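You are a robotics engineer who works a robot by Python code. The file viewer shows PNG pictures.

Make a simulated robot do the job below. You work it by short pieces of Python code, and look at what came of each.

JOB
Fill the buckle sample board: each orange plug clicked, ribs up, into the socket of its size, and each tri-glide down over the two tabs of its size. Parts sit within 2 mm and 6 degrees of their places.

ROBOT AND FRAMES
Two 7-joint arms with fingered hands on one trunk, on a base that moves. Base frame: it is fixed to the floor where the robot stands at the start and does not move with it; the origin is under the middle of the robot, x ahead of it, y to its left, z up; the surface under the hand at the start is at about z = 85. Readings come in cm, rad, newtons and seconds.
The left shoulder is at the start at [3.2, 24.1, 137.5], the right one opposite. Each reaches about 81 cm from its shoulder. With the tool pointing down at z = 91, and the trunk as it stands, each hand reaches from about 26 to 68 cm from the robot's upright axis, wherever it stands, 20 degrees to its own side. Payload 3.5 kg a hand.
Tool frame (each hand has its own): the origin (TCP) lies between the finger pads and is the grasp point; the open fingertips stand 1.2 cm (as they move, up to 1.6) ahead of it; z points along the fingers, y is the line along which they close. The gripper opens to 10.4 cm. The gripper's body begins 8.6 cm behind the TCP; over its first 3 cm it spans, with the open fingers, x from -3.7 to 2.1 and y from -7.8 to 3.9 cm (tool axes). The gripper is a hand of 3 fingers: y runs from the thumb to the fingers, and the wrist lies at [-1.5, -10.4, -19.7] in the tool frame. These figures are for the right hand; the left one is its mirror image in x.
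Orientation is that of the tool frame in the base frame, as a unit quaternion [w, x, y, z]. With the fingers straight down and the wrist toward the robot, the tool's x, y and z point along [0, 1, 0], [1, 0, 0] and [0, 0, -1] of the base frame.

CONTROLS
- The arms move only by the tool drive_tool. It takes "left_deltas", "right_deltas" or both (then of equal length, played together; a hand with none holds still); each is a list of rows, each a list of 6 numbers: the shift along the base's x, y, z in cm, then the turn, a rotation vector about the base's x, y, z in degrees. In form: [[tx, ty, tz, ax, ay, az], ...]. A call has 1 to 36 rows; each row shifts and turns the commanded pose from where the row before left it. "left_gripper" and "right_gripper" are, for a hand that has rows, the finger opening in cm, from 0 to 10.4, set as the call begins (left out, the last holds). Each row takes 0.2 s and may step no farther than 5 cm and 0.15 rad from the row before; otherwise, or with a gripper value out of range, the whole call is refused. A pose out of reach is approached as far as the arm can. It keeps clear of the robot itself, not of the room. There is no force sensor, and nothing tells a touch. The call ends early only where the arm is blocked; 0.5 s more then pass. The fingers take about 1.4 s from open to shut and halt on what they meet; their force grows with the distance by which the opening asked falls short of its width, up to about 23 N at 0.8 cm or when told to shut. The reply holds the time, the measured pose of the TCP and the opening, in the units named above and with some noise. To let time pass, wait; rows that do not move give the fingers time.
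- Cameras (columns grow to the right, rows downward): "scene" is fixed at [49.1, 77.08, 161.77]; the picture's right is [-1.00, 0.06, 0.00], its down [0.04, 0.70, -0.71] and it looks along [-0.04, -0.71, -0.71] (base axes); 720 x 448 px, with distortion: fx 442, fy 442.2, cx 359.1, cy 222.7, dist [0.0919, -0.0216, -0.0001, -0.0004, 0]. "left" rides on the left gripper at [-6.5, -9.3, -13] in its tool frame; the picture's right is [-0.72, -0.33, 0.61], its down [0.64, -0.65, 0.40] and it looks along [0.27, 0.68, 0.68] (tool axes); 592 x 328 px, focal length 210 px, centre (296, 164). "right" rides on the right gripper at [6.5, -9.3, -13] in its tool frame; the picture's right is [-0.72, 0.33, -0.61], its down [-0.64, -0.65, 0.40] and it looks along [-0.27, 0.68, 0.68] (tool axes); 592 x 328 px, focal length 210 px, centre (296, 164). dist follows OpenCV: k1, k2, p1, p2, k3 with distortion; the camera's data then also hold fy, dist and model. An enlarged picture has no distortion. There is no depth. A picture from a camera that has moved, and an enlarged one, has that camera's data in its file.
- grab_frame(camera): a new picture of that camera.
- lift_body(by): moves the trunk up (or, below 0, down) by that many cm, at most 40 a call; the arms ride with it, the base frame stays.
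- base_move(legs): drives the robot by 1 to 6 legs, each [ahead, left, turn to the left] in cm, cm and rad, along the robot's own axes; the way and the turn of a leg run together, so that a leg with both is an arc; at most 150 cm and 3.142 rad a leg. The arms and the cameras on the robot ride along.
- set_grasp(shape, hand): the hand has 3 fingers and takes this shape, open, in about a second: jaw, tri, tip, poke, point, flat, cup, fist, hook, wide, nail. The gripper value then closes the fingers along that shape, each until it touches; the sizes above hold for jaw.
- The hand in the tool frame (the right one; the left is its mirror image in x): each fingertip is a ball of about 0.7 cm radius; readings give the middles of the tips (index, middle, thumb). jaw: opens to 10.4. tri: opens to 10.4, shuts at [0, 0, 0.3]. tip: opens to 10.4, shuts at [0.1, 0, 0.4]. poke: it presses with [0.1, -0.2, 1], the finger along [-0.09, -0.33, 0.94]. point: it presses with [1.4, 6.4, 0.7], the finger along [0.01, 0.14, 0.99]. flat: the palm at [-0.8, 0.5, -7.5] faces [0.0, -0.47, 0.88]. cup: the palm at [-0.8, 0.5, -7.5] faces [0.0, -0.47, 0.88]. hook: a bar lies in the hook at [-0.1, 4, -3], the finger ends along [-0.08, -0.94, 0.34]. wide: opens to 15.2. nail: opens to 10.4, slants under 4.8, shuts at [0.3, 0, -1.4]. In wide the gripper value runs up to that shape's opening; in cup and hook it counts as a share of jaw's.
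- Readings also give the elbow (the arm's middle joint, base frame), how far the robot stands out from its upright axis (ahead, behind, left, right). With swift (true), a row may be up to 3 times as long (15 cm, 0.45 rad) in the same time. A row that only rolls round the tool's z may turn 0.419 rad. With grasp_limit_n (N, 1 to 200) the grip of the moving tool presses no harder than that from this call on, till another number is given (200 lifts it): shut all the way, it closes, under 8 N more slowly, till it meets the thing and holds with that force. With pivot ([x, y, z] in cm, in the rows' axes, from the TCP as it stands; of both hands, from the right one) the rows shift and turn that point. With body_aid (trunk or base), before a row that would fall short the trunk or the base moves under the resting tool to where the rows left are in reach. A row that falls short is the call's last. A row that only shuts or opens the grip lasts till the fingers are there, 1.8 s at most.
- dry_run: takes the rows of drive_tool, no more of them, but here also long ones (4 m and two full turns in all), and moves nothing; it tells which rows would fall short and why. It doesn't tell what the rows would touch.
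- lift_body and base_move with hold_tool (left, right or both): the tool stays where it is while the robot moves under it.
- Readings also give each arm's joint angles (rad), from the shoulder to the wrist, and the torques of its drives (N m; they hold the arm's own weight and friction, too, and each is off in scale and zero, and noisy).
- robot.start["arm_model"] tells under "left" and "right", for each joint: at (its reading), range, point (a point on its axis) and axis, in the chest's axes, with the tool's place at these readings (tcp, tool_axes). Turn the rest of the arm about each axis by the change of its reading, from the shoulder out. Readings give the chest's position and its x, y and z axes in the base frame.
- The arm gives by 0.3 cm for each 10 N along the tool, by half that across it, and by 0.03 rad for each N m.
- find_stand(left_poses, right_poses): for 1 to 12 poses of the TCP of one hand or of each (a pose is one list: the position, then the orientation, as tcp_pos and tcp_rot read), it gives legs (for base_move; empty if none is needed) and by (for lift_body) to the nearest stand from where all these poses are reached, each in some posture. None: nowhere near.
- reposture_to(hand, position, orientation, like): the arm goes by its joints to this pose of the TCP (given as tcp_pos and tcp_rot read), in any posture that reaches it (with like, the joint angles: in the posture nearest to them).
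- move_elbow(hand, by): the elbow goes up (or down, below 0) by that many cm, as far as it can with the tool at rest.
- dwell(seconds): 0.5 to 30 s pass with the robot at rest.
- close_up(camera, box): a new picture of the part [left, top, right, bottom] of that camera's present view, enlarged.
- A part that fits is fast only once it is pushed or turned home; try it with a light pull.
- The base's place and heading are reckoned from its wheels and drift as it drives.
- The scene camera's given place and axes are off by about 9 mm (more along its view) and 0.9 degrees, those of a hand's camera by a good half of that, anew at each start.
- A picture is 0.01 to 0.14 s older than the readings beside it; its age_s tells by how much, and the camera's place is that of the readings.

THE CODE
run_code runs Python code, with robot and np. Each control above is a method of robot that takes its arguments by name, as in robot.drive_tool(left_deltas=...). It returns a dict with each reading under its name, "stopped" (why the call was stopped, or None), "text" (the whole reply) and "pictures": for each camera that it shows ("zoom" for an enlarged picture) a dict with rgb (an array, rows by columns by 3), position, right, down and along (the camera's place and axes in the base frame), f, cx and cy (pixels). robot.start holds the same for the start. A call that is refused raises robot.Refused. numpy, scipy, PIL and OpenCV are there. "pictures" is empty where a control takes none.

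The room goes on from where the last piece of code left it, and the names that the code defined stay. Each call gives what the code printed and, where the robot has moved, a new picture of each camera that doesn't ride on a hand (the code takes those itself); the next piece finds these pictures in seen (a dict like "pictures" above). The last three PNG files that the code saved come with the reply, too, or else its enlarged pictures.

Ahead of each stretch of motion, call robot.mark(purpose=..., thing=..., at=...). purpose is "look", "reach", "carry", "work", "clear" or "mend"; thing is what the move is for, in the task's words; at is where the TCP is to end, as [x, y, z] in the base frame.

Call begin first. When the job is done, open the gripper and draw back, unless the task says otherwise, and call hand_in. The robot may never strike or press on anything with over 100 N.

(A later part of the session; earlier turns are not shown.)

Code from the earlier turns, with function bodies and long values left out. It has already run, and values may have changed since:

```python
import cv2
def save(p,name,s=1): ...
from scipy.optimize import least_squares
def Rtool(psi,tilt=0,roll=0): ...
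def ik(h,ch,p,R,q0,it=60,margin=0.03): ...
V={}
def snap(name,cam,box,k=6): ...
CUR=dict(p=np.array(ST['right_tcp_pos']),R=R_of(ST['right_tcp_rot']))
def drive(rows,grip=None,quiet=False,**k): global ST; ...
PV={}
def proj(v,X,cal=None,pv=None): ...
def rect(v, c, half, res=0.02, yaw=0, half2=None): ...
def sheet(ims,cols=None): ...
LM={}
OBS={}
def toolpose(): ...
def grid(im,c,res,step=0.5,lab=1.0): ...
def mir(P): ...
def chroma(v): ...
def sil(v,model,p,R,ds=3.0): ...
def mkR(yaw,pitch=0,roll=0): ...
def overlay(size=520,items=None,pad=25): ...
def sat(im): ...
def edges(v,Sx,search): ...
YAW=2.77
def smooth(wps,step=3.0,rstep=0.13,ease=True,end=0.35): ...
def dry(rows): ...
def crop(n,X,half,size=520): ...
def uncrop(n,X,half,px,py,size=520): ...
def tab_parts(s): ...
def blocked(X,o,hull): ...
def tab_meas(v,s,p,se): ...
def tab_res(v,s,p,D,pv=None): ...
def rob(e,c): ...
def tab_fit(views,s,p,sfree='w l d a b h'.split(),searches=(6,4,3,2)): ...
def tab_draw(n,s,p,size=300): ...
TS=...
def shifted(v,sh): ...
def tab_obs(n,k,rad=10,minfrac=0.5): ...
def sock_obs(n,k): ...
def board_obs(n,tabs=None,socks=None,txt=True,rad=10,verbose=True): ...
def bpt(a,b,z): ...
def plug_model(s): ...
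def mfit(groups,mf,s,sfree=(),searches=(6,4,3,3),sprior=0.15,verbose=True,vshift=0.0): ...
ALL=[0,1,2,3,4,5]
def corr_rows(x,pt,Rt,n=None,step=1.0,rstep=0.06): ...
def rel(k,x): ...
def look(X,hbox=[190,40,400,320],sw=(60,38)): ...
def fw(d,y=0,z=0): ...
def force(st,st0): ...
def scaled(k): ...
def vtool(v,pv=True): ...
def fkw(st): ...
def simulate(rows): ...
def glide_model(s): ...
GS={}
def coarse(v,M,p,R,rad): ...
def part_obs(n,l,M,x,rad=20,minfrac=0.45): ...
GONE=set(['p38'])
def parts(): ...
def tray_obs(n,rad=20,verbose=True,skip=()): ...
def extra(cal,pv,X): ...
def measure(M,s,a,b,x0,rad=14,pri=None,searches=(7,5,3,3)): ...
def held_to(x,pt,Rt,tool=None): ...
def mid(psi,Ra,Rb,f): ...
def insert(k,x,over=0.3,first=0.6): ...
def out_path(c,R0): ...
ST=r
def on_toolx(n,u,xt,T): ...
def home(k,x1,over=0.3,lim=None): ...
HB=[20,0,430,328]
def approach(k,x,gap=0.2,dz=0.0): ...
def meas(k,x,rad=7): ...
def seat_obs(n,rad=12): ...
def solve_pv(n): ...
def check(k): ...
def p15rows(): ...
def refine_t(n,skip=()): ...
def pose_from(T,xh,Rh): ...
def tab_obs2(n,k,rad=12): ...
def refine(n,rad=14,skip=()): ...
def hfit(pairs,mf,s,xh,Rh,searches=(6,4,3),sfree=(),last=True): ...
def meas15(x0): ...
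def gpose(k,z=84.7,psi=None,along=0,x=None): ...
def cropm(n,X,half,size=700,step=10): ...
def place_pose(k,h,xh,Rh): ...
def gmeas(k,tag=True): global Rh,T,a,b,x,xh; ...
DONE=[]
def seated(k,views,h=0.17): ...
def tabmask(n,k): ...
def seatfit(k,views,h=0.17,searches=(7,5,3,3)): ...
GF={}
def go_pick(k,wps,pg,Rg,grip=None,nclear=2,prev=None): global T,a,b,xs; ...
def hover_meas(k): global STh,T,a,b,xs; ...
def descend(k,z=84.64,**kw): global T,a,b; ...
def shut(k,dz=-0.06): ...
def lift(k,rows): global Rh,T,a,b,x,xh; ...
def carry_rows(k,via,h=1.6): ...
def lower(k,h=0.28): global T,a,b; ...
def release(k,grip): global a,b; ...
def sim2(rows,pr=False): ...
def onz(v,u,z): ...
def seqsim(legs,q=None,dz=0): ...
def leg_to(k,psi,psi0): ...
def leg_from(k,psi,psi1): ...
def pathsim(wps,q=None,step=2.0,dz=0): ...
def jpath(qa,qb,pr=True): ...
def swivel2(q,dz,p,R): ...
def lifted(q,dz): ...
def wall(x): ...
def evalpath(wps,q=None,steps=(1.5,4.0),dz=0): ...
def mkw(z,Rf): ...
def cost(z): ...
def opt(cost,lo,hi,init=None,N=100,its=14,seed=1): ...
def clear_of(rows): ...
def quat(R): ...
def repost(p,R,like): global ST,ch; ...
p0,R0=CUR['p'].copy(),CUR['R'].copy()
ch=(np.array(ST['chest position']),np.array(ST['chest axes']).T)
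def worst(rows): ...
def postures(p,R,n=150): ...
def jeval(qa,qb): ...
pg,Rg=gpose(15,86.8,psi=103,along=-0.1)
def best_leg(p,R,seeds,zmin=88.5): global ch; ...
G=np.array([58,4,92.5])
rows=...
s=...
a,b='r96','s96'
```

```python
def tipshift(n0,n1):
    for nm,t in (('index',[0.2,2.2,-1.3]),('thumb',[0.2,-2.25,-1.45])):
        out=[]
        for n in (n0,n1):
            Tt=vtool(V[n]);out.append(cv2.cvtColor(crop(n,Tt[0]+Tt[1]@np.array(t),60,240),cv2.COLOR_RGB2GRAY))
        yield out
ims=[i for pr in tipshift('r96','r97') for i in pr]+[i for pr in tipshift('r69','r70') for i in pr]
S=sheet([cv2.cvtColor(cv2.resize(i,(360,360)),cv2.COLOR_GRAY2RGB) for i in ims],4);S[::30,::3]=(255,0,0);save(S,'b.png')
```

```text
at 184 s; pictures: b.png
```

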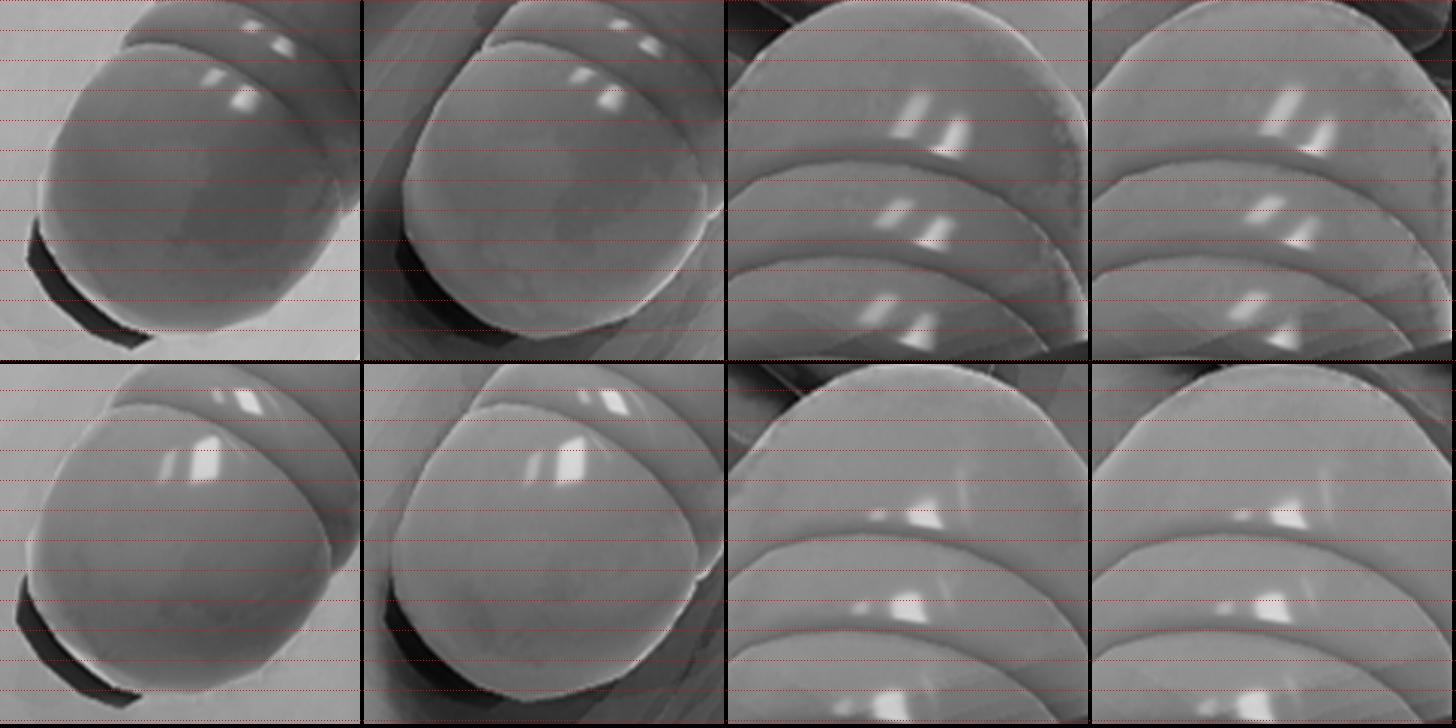

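```python
shut(15,dz=-0.04)
```

```text
t 185.9 stopped None tcp [58.58, -8.32, 84.79] cmd [58.47 -8.33 84.7 ] rot err [ 0.15  0.03 -0.21]
 open 1.13 nail [[0.45, 1.25, -1.32], [-0.86, -0.33, -5.38], [0.3, -1.47, -1.49]] q [0.145, 1.986, -1.26, 2.032, 0.642, 0.405, 0.394] elbow [58.44, -25.25, 131.09] chest [9.38, -5.32, 121.49]
 tau [2.35, 12.67, 1.06, -0.29, 0.04, 0.22, 0.07]
r98 res None PV [0. 0. 0.]
[58.64 -8.35 84.71]
at 186 s; pictures: scene, b.png
```

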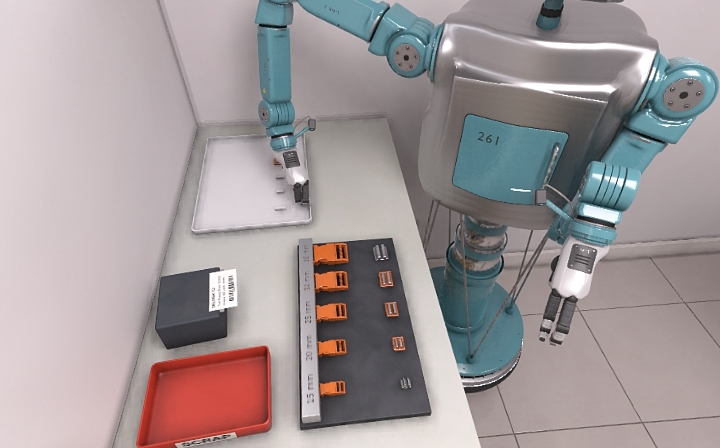

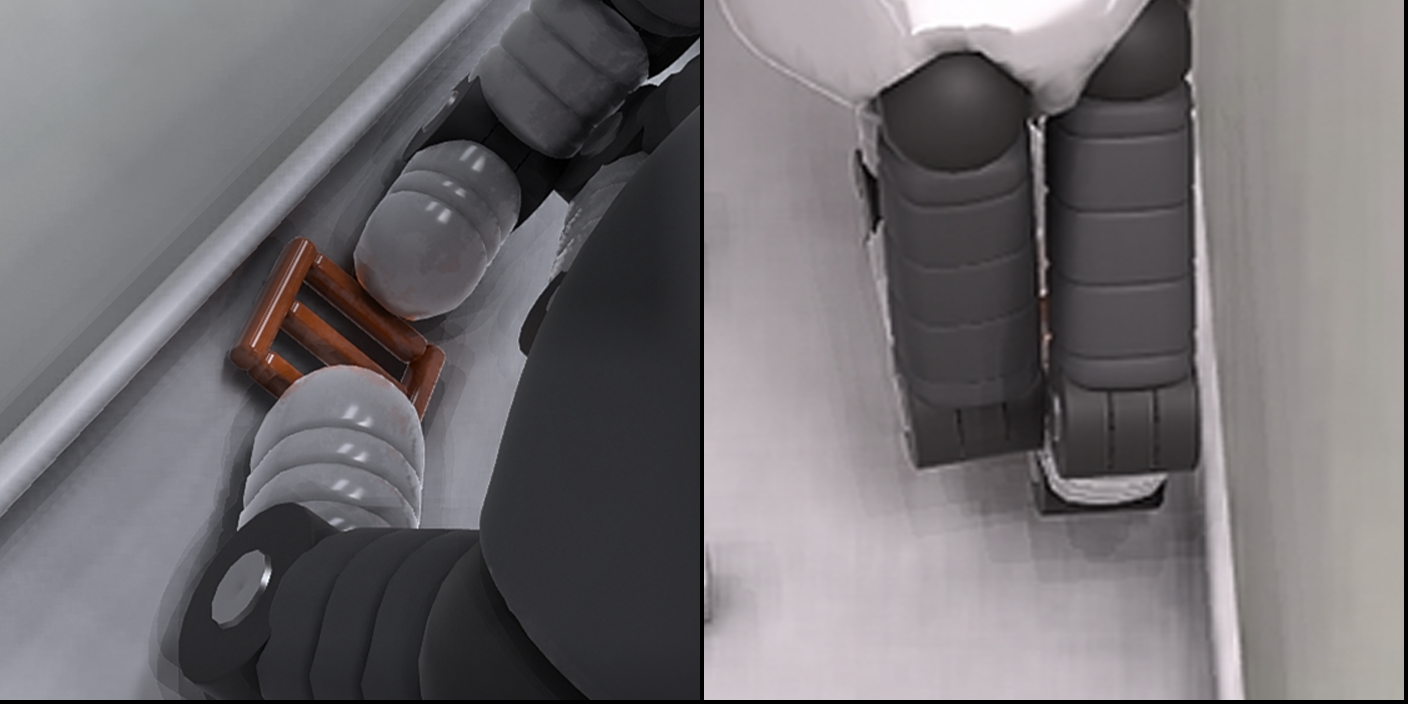

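```python
GONE.add('gE')
robot.mark(purpose='carry',thing='15 mm tri-glide',at=[float(a) for a in LM['t15']+[0,0,-0.3]])
drive([[0,0,0.8,0,0,0]]*2)
a,b=look(LM['gE']+[0,0,1.5],hbox=HB);T=vtool(V[a])
x0=np.r_[T[0]+T[1]@[0.3,-0.03,-0.62],105,0,-4]
xs,_=mfit([[[a],x0,ALL,{2:0.05,3:5,4:4,5:8}]],glide_model,GS[15],searches=(14,9,6,4,3),vshift=0.2);x=xs[0];save(sheet(overlay(750,pad=60)),'b.png')
xh=T[1].T@(x[:3]-T[0]);Rh=T[1].T@mkR(*x[3:]);print(T[0],xh)
```

```text
t 186.8 stopped None tcp [58.6, -8.21, 86.26] cmd [58.47 -8.33 86.3 ] rot err [ 0.15  0.03 -0.21]
 open 1.09 nail [[0.45, 1.25, -1.32], [-0.97, -0.28, -5.71], [0.3, -1.47, -1.49]] q [0.143, 2.039, -1.251, 2.063, 0.642, 0.422, 0.417] elbow [57.65, -25.21, 132.49] chest [9.4, -5.33, 121.49]
 tau [2.41, 13.07, 1.61, -0.35, 0.11, 0.47, 0.12]
['r99'] [ 58.263  -8.514  86.883 105.332   0.019 -11.358] sd [0.008 0.037 0.043 0.472 0.569 0.778]
[('r99', 236, 0.33, [-0.3, -0.0, 0.0])]
[58.6  -8.28 86.27] [ 0.4  -0.13 -0.62]
at 187 s; pictures: scene, b.png
```

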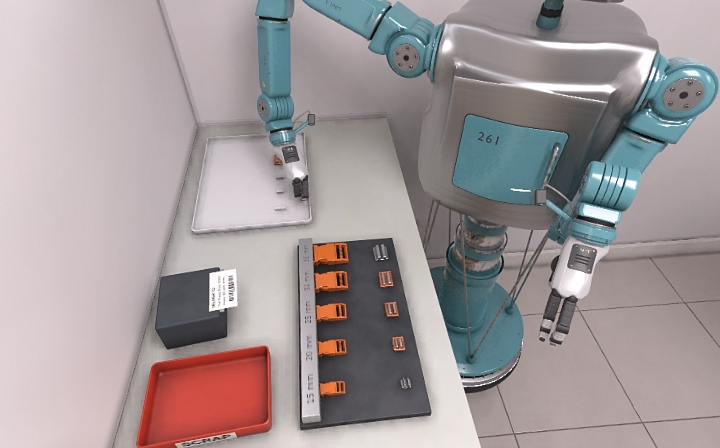

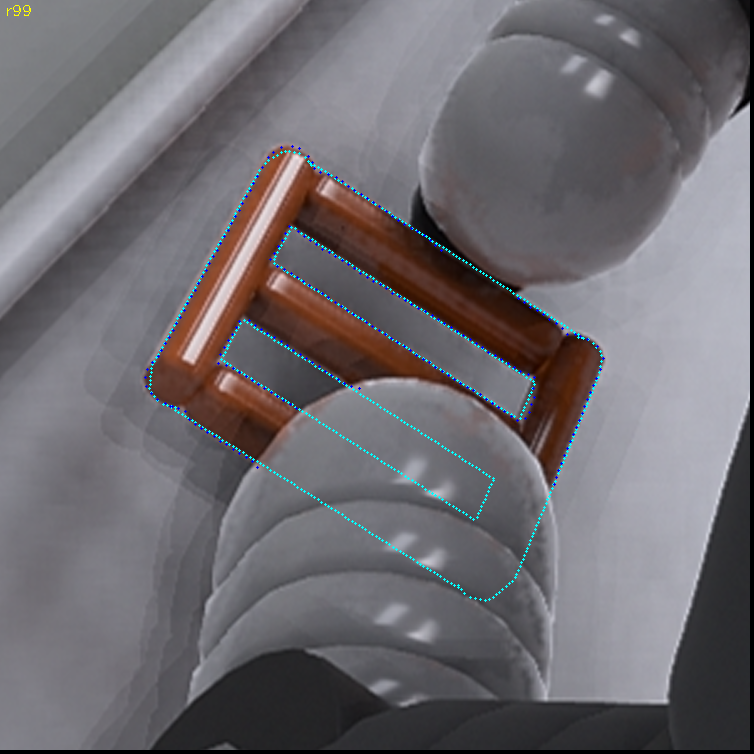

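```python
ch=(np.array(ST['chest position']),np.array(ST['chest axes']).T)
rows,ok=carry_rows(15,[([59,3,92],0.12,3.8),([54,18,91.8],0.5,4.5),([46,33,91.3],0.85,4.5)]);w=worst(rows);print(w)
n1=next(i for i in range(len(w)) if min(w[i:])>9.5)+1;print(n1,clear_of(rows[:n1]))
```

```text
[38.7  42.64 87.92] [11.64  0.22  0.4 ]
21 rows: every row is in reach
sim elbow end [ 38.58  10.61 104.52] min y -26.0 min z 102.0 q [ 1.04 -0.07 -0.96  1.1   0.   -1.77  1.89] True
[np.float64(4.9), np.float64(5.1), np.float64(6.4), np.float64(8.1), np.float64(10.0), np.float64(11.6), np.float64(13.6), np.float64(16.3), np.float64(19.6), np.float64(23.3), np.float64(27.8), np.float64(32.4), np.float64(36.9), np.float64(41.1), np.float64(45.0), np.float64(48.8), np.float64(52.3), np.float64(53.7), np.float64(54.5), np.float64(54.3)]
[(np.float64(18.8), 0, [58.0, -23.0, 134.0]), (np.float64(18.9), 0, [58.0, -23.0, 134.0])]
5 18.778353210353906
at 187 s; pictures: scene
```

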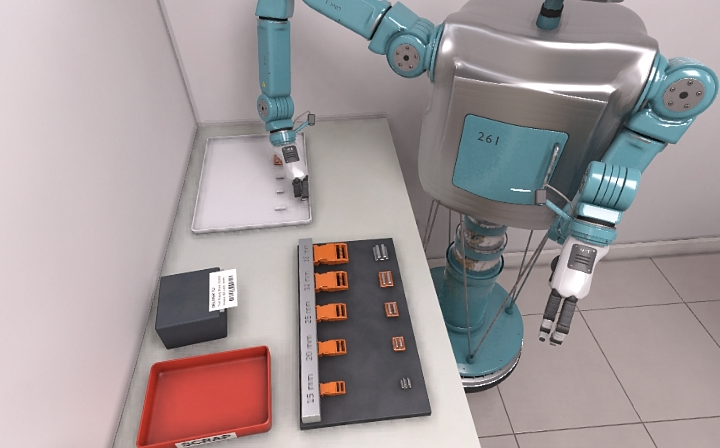

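```python
drive(rows);gmeas(15)
```

```text
t 191.2 stopped None tcp [38.68, 42.55, 87.85] cmd [38.7  42.64 87.92] rot err [0.04 0.02 0.46]
 open 1.04 nail [[0.45, 1.25, -1.32], [-0.97, -0.28, -5.71], [0.29, -1.54, -1.5]] q [1.059, -0.045, -1.009, 1.115, 0.056, -1.777, 1.915] elbow [39.51, 10.51, 104.77] chest [9.42, -5.33, 121.49]
 tau [14.58, -1.54, 2.8, 4.0, -0.53, -0.02, 0.04]
r100 PV [-0.01 -0.09 -0.04] {'x15a': [0.4, 0.8], 'x15b': [-0.1, 0.3], 'q15': [0.3, -1.1]}
['s100', 'r100'] [38.603 42.759 88.406  4.278 -2.598 -4.464] sd [0.007 0.005 0.01  0.375 0.485 0.654]
[('s100', 146, 0.33, [-0.4, -0.1, -0.2]), ('r100', 243, 0.42, [0.3, -0.1, -0.0])]
tool [38.65 42.55 87.97] seat [ 0.29 -0.03 -0.39] REL [ 0.05 -0.14  1.4 ] [ 1.51 -2.6  -4.46]
at 191 s; pictures: scene, b.png, c.png
```

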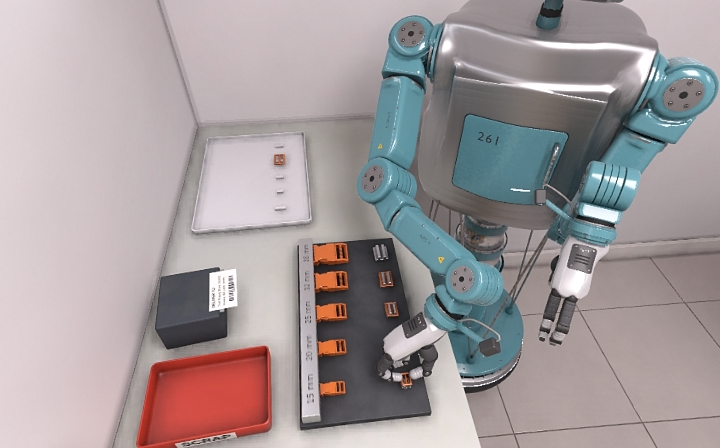

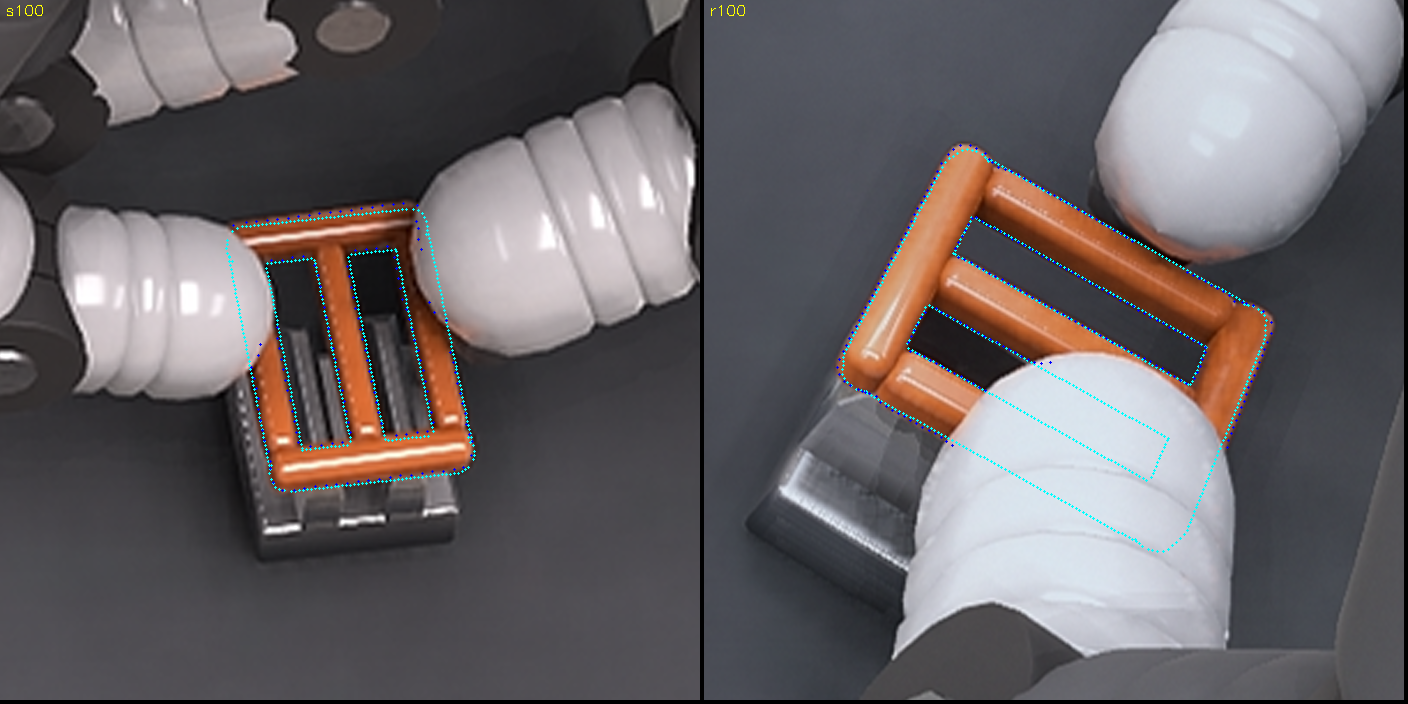

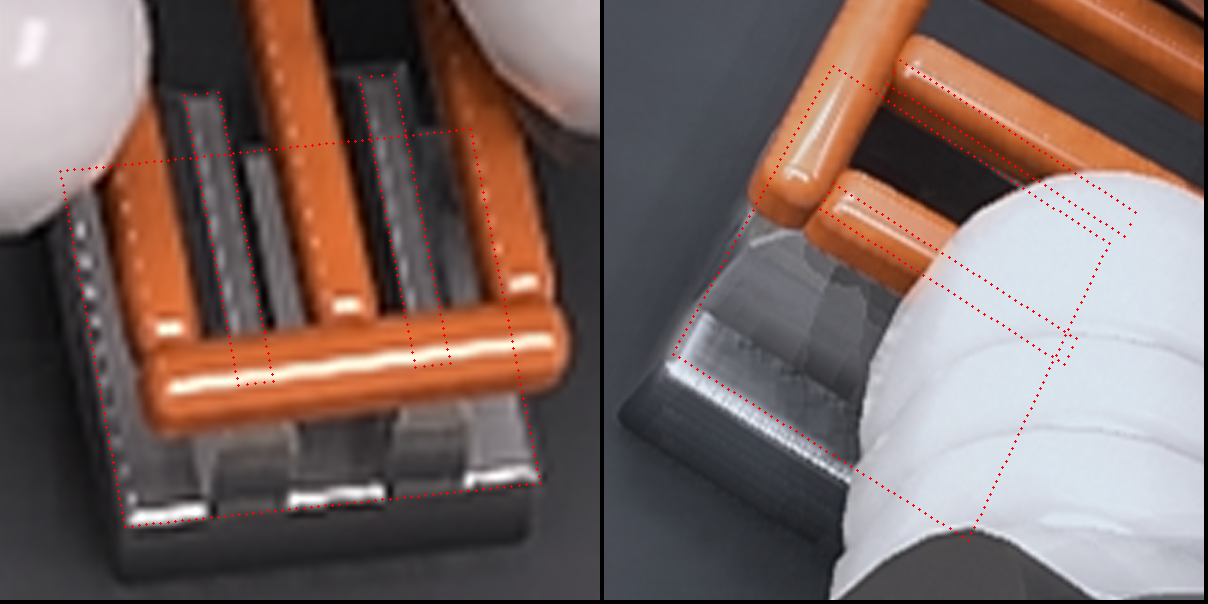

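```python
a,b=look(x[:3],hbox=[20,0,592,328]);save(V[a],'a.png',0.42)
```

```text
at 191 s; pictures: a.png
```

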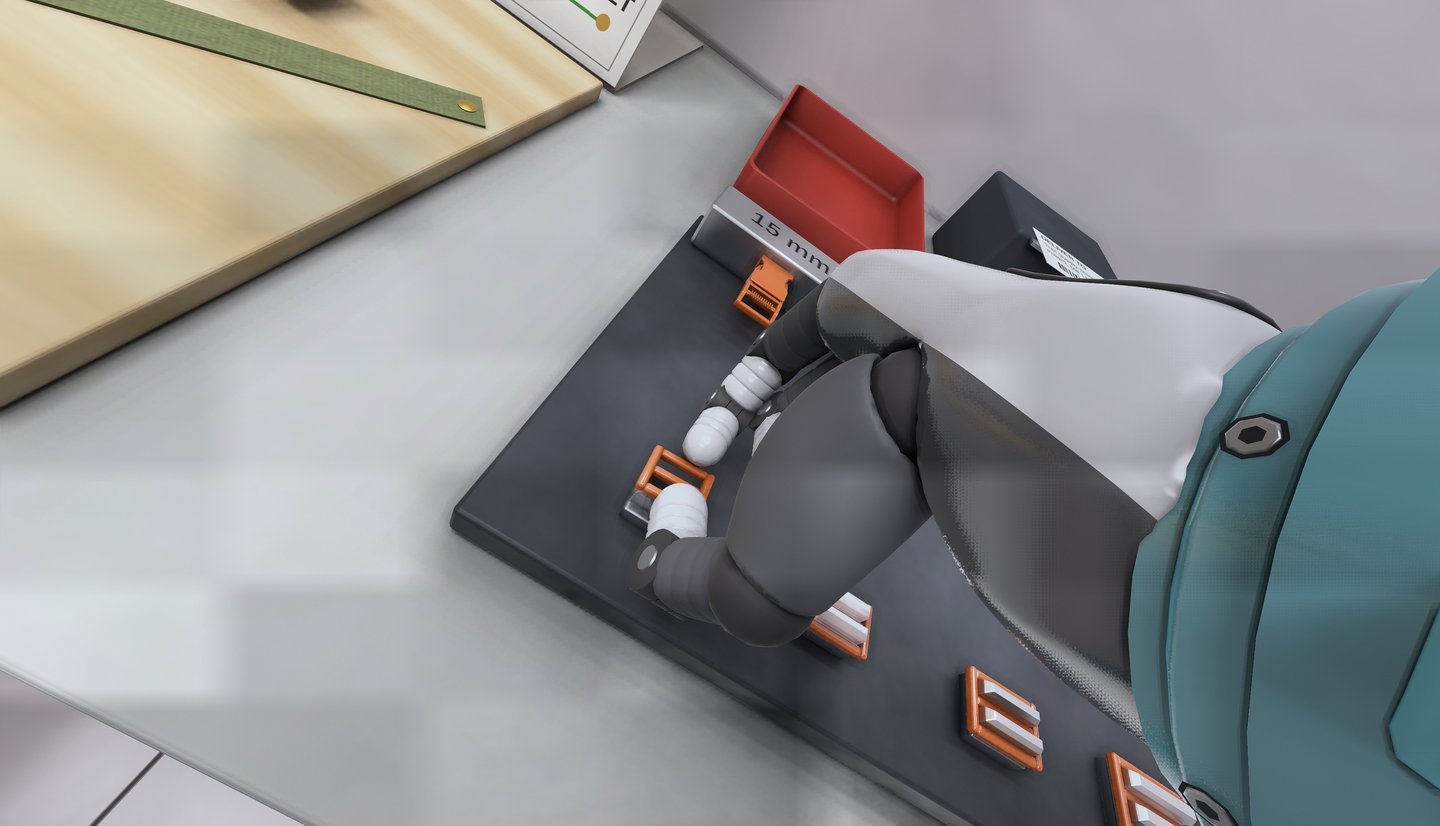

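```python
def glide_obs(n,rad=14):
    for k in DONE:
        l='G%d'%k;LM[l]=GF[k][:3].copy();OBS.pop((n,l),None);v=V[n];u=proj(v,LM[l]);H,W=v['rgb'].shape[:2]
        if not(60<u[0]<W-60 and 60<u[1]<H-60): continue
        tabmask(n,k);M=glide_model(GS[k]);sh=np.zeros(2);Sx0=sil(v,M,GF[k][:3],mkR(*GF[k][3:]))
        for se in (rad,6,4,3):
            Sx=Sx0.copy();Sx[:,4:6]+=sh;d=edges(v,Sx,se);ok=np.isfinite(d)
            if ok.sum()<40: sh=None;break
            sol=least_squares(lambda z:np.r_[rob(Sx[ok,6:8]@z[:2]+z[2]-d[ok],max(0.7,se/4)),z[2]/0.3],np.zeros(3));sh=sh+sol.x[:2]
        v.pop('mask',None)
        if sh is not None: OBS[n,l]=np.r_[u+sh,1.2];print(l,sh.round(1),ok.sum())
def refine2(n,k):
    refine(n,skip=['t%d'%k]+['t%d'%j for j in DONE]);glide_obs(n);print(solve_pv(n),PV[n][:3])
refine2(a,15);T=vtool(V[a])
x=measure(glide_model,GS[15],a,b,pose_from(T,xh,Rh),pri={3:5,4:8,5:8},searches=(9,6,4,3));xh=T[1].T@(x[:3]-T[0]);Rh=T[1].T@mkR(*x[3:])
print('tool',T[0],'seat',np.round(xh,3),'REL',np.round(mkR(YAW).T@(x[:3]-LM['t15']),3),np.round(x[3:]-[YAW,0,0],2))
save(sheet(overlay(700,pad=60)),'b.png');save(sheet([tab_draw(n,TS[15],LM['t15'],600) for n in (b,a)]),'c.png')
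```

```text
r101 PV [-0.01 -0.09 -0.04] {'x15a': [0.5, 0.8], 'x15b': [-0.1, 0.3], 'q15': [0.3, -1.0]}
G20 [1. 9.] 86
G25 [5.7 9.5] 106
{'x15a': [0.5, 1.0], 'x15b': [0.5, 0.9], 'q15': [0.3, 0.1], 'G20': [0.6, -1.4], 'G25': [-0.9, -0.4]} [ 0.13 -0.09 -0.11]
['s101', 'r101'] [38.62  42.784 88.504  4.25  -1.748 -4.406] sd [0.007 0.005 0.01  0.308 0.453 0.547]
[('s101', 148, 0.36, [-0.2, -0.1, -0.1]), ('r101', 241, 0.28, [0.2, -0.0, 0.0])]
tool [38.79 42.56 87.9 ] seat [ 0.36 -0.15 -0.55] REL [ 0.07 -0.11  1.5 ] [ 1.48 -1.75 -4.41]
at 191 s; pictures: b.png, c.png
```

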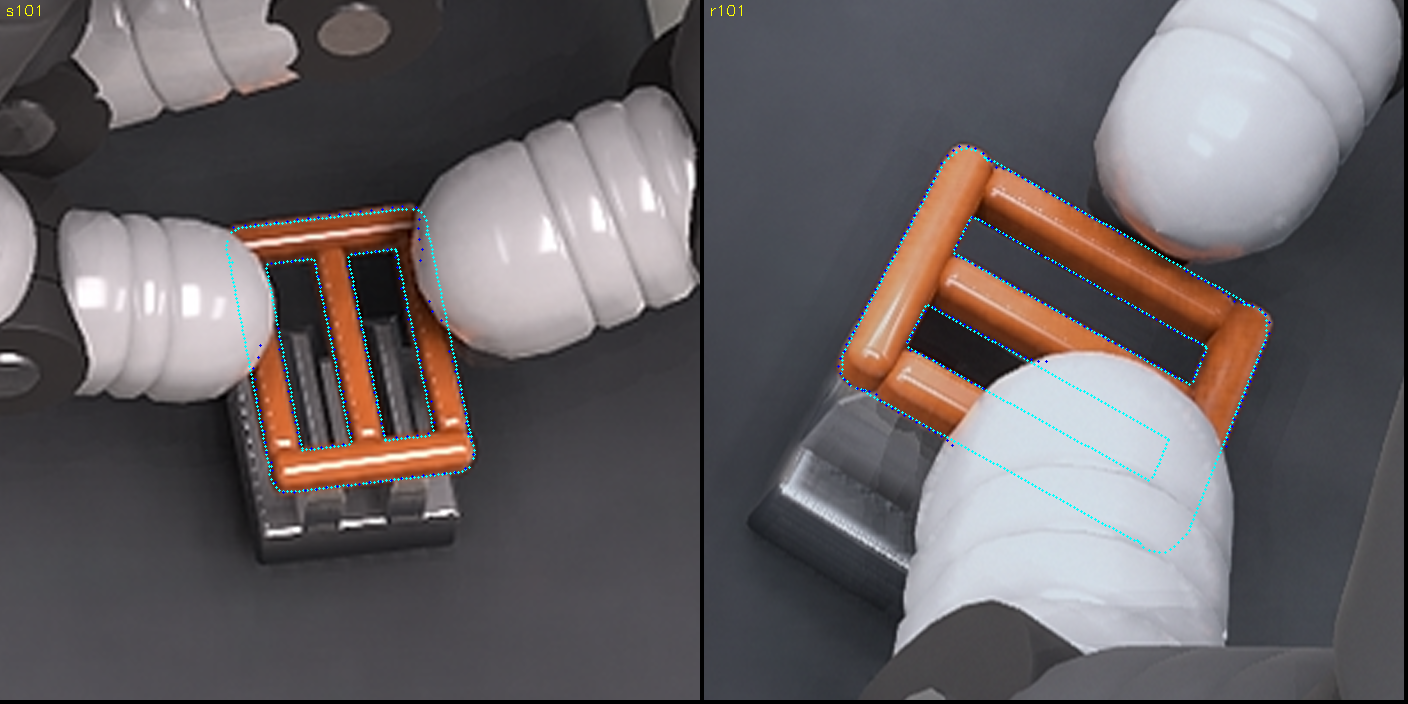

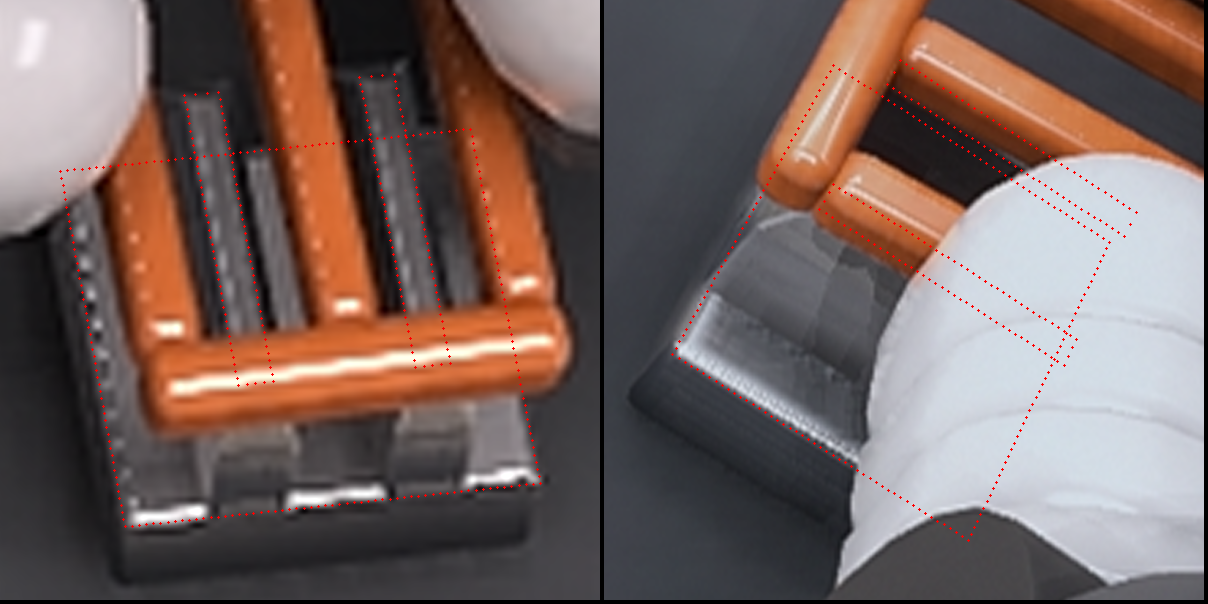

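```python
def gmeas(k):
    global a,b,T,x,xh,Rh
    x0=pose_from(toolpose(),xh,Rh)
    a,b=look(x0[:3],hbox=[20,0,592,328]);refine2(a,k);T=vtool(V[a])
    x=measure(glide_model,GS[k],a,b,pose_from(T,xh,Rh),pri={3:5,4:8,5:8},searches=(9,6,4,3))
    xh=T[1].T@(x[:3]-T[0]);Rh=T[1].T@mkR(*x[3:])
    print('tool',T[0],'seat',np.round(xh,3),'REL',np.round(mkR(YAW).T@(x[:3]-LM['t%d'%k]),3),np.round(x[3:]-[YAW,0,0],2))
    save(sheet(overlay(700,pad=60)),'b.png');save(sheet([tab_draw(n,TS[k],LM['t%d'%k],600) for n in (b,a)]),'c.png')
rows=corr_rows(x,LM['t15']+[0,0.0,1.17],mkR(YAW),n=2);print(rows)
if dry(rows+[[0,0,-1,0,0,0]]): drive(rows);STh=ST;gmeas(15)
```

```text
[[-0.04618337314584764, 0.07214859838325083, -0.17081961924812816, 2.145227748518429, 1.0067589167095203, -0.7060388365384386], [-0.04618337314584764, 0.07214859838325083, -0.17081961924812816, 2.145227748518429, 1.0067589167095203, -0.7060388365384386]]
3 rows: every row is in reach
t 192.0 stopped None tcp [38.52, 42.81, 87.7] cmd [38.61 42.78 87.58] rot err [-0.04  0.06  0.38]
 open 1.04 nail [[0.45, 1.25, -1.32], [-0.97, -0.28, -5.71], [0.29, -1.54, -1.5]] q [1.052, 0.002, -1.049, 1.18, 0.101, -1.744, 2.019] elbow [40.5, 10.0, 104.67] chest [9.4, -5.35, 121.52]
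 tau [15.4, -2.02, 2.86, 3.48, -0.54, 0.01, 0.07]
r102 PV [ 0.    0.04 -0.  ] {'x15a': [0.0, 0.1], 'x15b': [-0.0, 0.1], 'l1': [0.0, 0.0], 'l2': [0.0, -0.2], 'q15': [-0.5, -0.6]}
G20 [0.2 1.3] 98
G25 [2.3 0.6] 151
{'x15a': [-0.0, 0.2], 'x15b': [0.0, 0.2], 'l1': [0.1, -0.0], 'l2': [0.2, -0.3], 'q15': [-0.4, -0.4], 'G20': [0.6, -0.4], 'G25': [-1.0, 0.4]} [ 0.02  0.04 -0.02]
['s102', 'r102'] [38.541 42.883 88.234  2.358 -0.352  0.037] sd [0.007 0.004 0.011 0.306 0.45  0.549]
[('s102', 150, 0.37, [-0.1, 0.0, 0.1]), ('r102', 241, 0.27, [0.2, 0.0, 0.0])]
tool [38.69 42.69 87.6 ] seat [ 0.37 -0.16 -0.55] REL [-0.01 -0.01  1.23] [-0.41 -0.35  0.04]
at 192 s; pictures: scene, b.png, c.png
```

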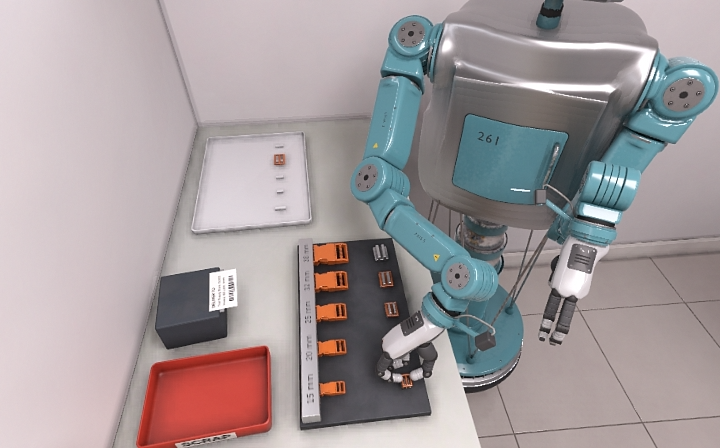

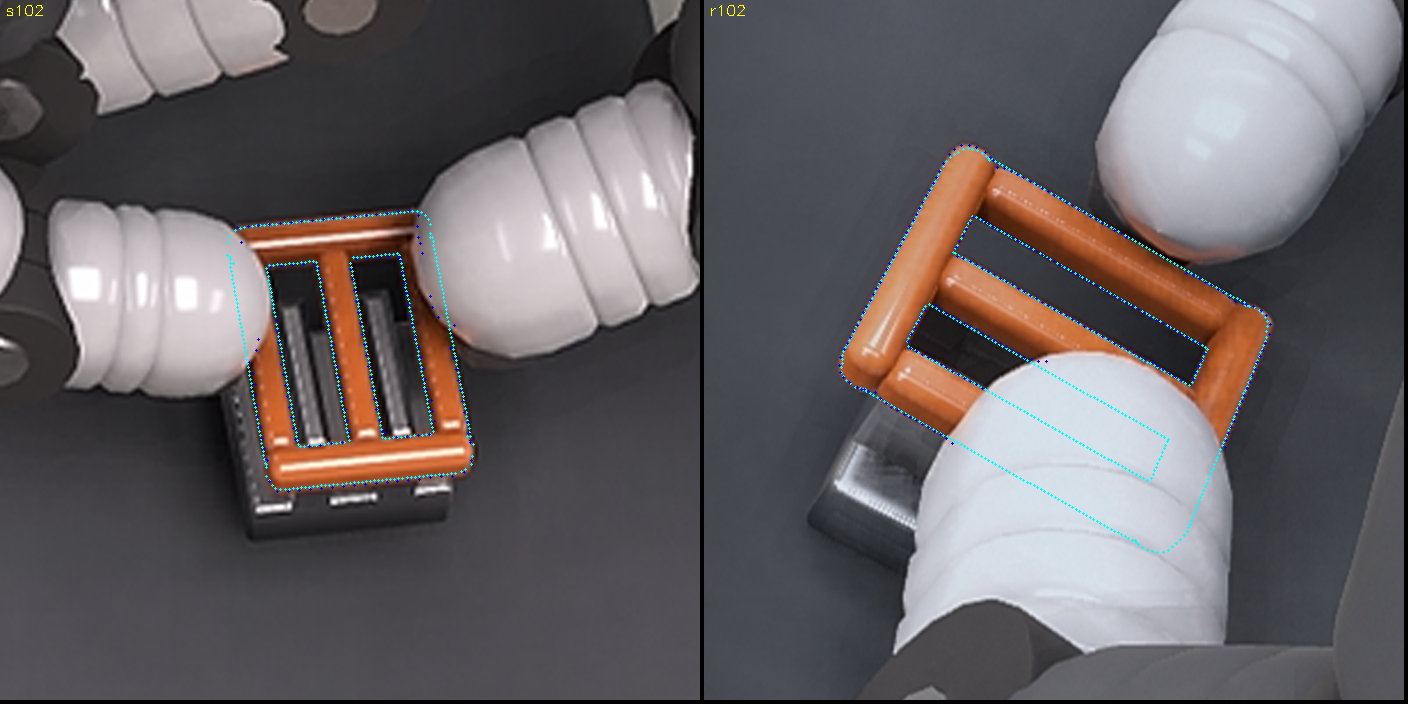

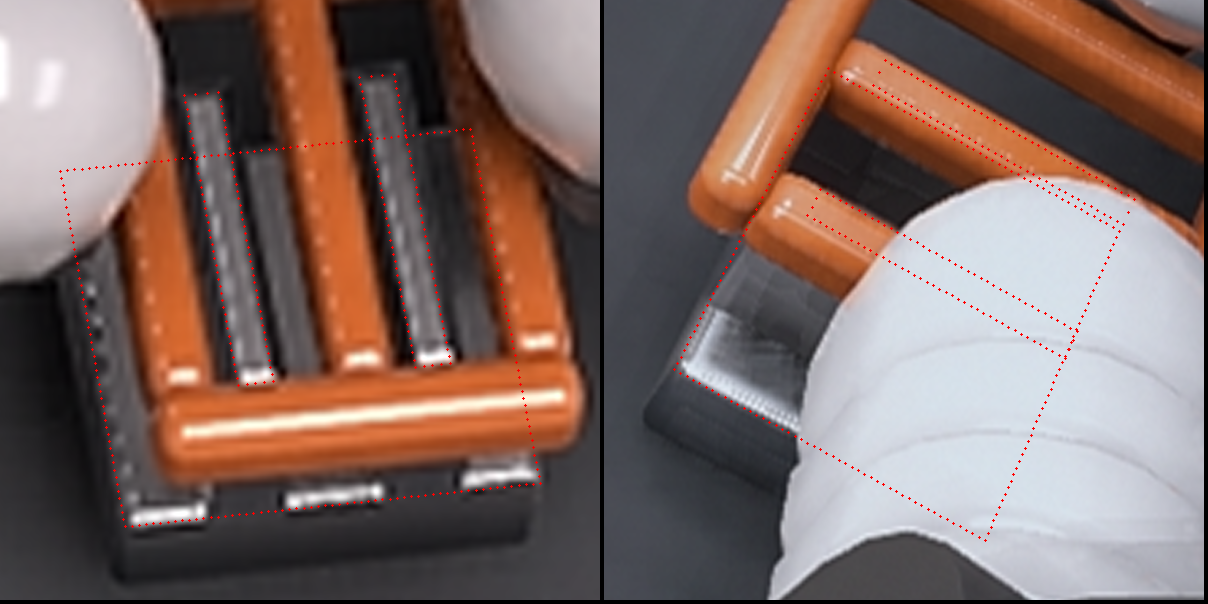

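```python
def lower(k,h=0.28):
    global a,b,T
    o=mkR(YAW).T@(x[:3]-LM['t%d'%k]);dz=h-o[2];r=fw(-o[0],-o[1],dz*0.28);r[5]=YAW-x[3]
    drive([r,fw(0,0,dz*0.34),fw(0,0,dz*0.38)]);print(force(ST,STh))
    a,b=look(LM['t%d'%k],hbox=[20,0,592,328]);refine2(a,k);T=vtool(V[a]);xp=pose_from(T,xh,Rh);print('by tool',mkR(YAW).T@(xp[:3]-LM['t%d'%k]))
    seatfit(k,[b,a],h=xp[2]-LM['t%d'%k][2]);save(sheet(overlay(700,pad=50)),'b.png')
lower(15,0.3)
```

```text
t 192.9 stopped None tcp [38.54, 42.74, 86.68] cmd [38.62 42.79 86.65] rot err [-0.04  0.01  0.29]
 open 1.04 nail [[0.45, 1.25, -1.32], [-0.97, -0.28, -5.71], [0.29, -1.54, -1.5]] q [1.044, -0.005, -1.052, 1.154, 0.094, -1.717, 2.023] elbow [40.28, 10.15, 104.12] chest [9.4, -5.32, 121.51]
 tau [14.7, -2.36, 2.71, 3.46, -0.62, -0.04, 0.09]
[ 0.   -0.12 -0.28]
r103 PV [ 0.04 -0.01 -0.01] {'x15a': [0.3, 0.4], 'x15b': [0.1, 0.2], 'l2': [-0.4, -0.3], 'q15': [-0.0, -1.1]}
G20 [-1.8  3.4] 91
G25 [0.3 3.4] 143
{'x15a': [-0.2, 0.5], 'x15b': [-0.2, 0.4], 'l2': [0.1, 0.1], 'q15': [-0.6, -0.7], 'G20': [1.2, -0.8], 'G25': [-0.0, -0.4]} [ 0.09 -0.01 -0.02]
by tool [0.   0.12 0.34]
['s103', 'r103'] [38.54  42.914 87.328  2.75  -0.618 -5.433] sd [0.01  0.005 0.017 0.427 1.295 1.054]
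[('s103', 67, 0.3, [-0.0, -0.0, -0.0]), ('r103', 92, 0.17, [0.3, -0.0, 0.0])]
REL [-0.01  0.02  0.33] [-0.02 -0.62 -5.43]
at 193 s; pictures: scene, b.png
```

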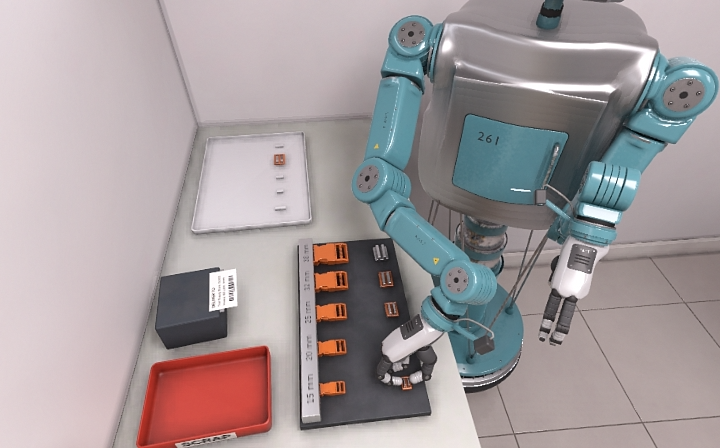

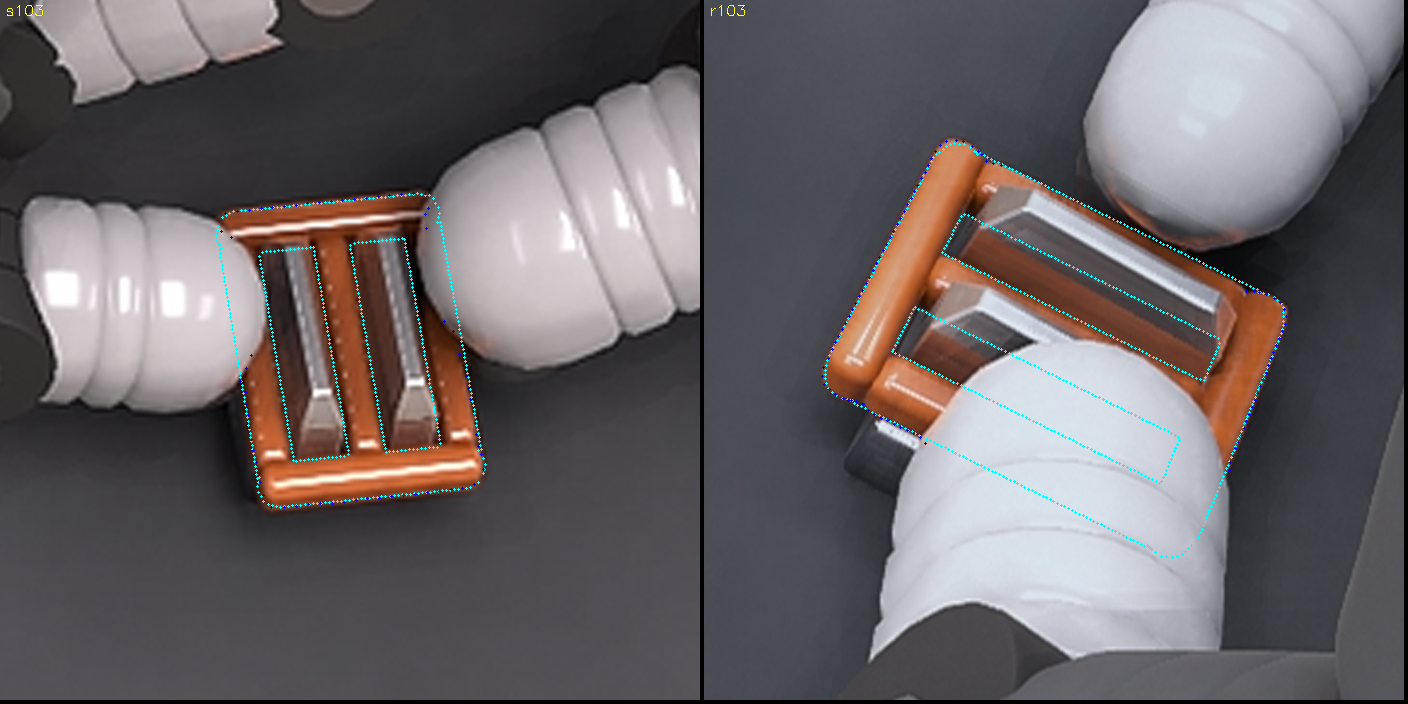

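```python
def release(k,grip):
    global a,b
    robot.mark(purpose='clear',thing='%d mm tri-glide'%k,at=[float(a) for a in CUR['p']+[0,0,3]])
    drive([[0]*6],grip=grip)
    a,b=look(LM['t%d'%k],hbox=[20,0,592,328]);refine2(a,k);GF[k]=seatfit(k,[b,a],h=0.2);DONE.append(k);save(sheet(overlay(600,pad=50)),'b.png')
    CUR['p'],CUR['R']=vtool(V[a])
release(15,3.0)
c=np.array([65,-23.7,85.9]);v=snap('sT3','scene',[230,120,330,190]);save(grid(rect(v,c,7,0.02,0,9),c,0.02,1,2),'c.png')
```

```text
t 194.0 stopped None tcp [38.54, 42.72, 86.68] cmd [38.62 42.79 86.65] rot err [-0.04  0.01  0.29]
 open 2.91 nail [[0.22, 2.19, -1.29], [-0.85, -0.34, -4.93], [0.18, -2.31, -1.53]] q [1.044, -0.005, -1.052, 1.154, 0.094, -1.717, 2.023] elbow [40.28, 10.15, 104.12] chest [9.4, -5.33, 121.51]
 tau [14.99, -1.67, 2.79, 3.66, -0.61, -0.04, 0.08]
r104 PV [ 0.04 -0.   -0.02] {'x15a': [0.3, 0.4], 'x15b': [0.1, 0.2], 'l2': [-0.4, -0.3], 'q15': [-0.1, -1.2]}
G20 [-1.5  3.6] 90
G25 [0.3 3.3] 143
{'x15a': [-0.2, 0.6], 'x15b': [-0.2, 0.5], 'l2': [0.1, 0.1], 'q15': [-0.7, -0.7], 'G20': [1.1, -1.0], 'G25': [0.0, -0.3]} [ 0.09 -0.   -0.03]
['s104', 'r104'] [38.533 42.891 87.261  2.601  0.113 -1.45 ] sd [0.008 0.005 0.014 0.352 1.183 0.98 ]
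[('s104', 82, 0.23, [-0.1, 0.0, 0.1]), ('r104', 111, 0.21, [0.3, 0.0, 0.0])]
REL [-0.02  0.    0.26] [-0.17  0.11 -1.45]
at 194 s; pictures: scene, b.png, c.png
```

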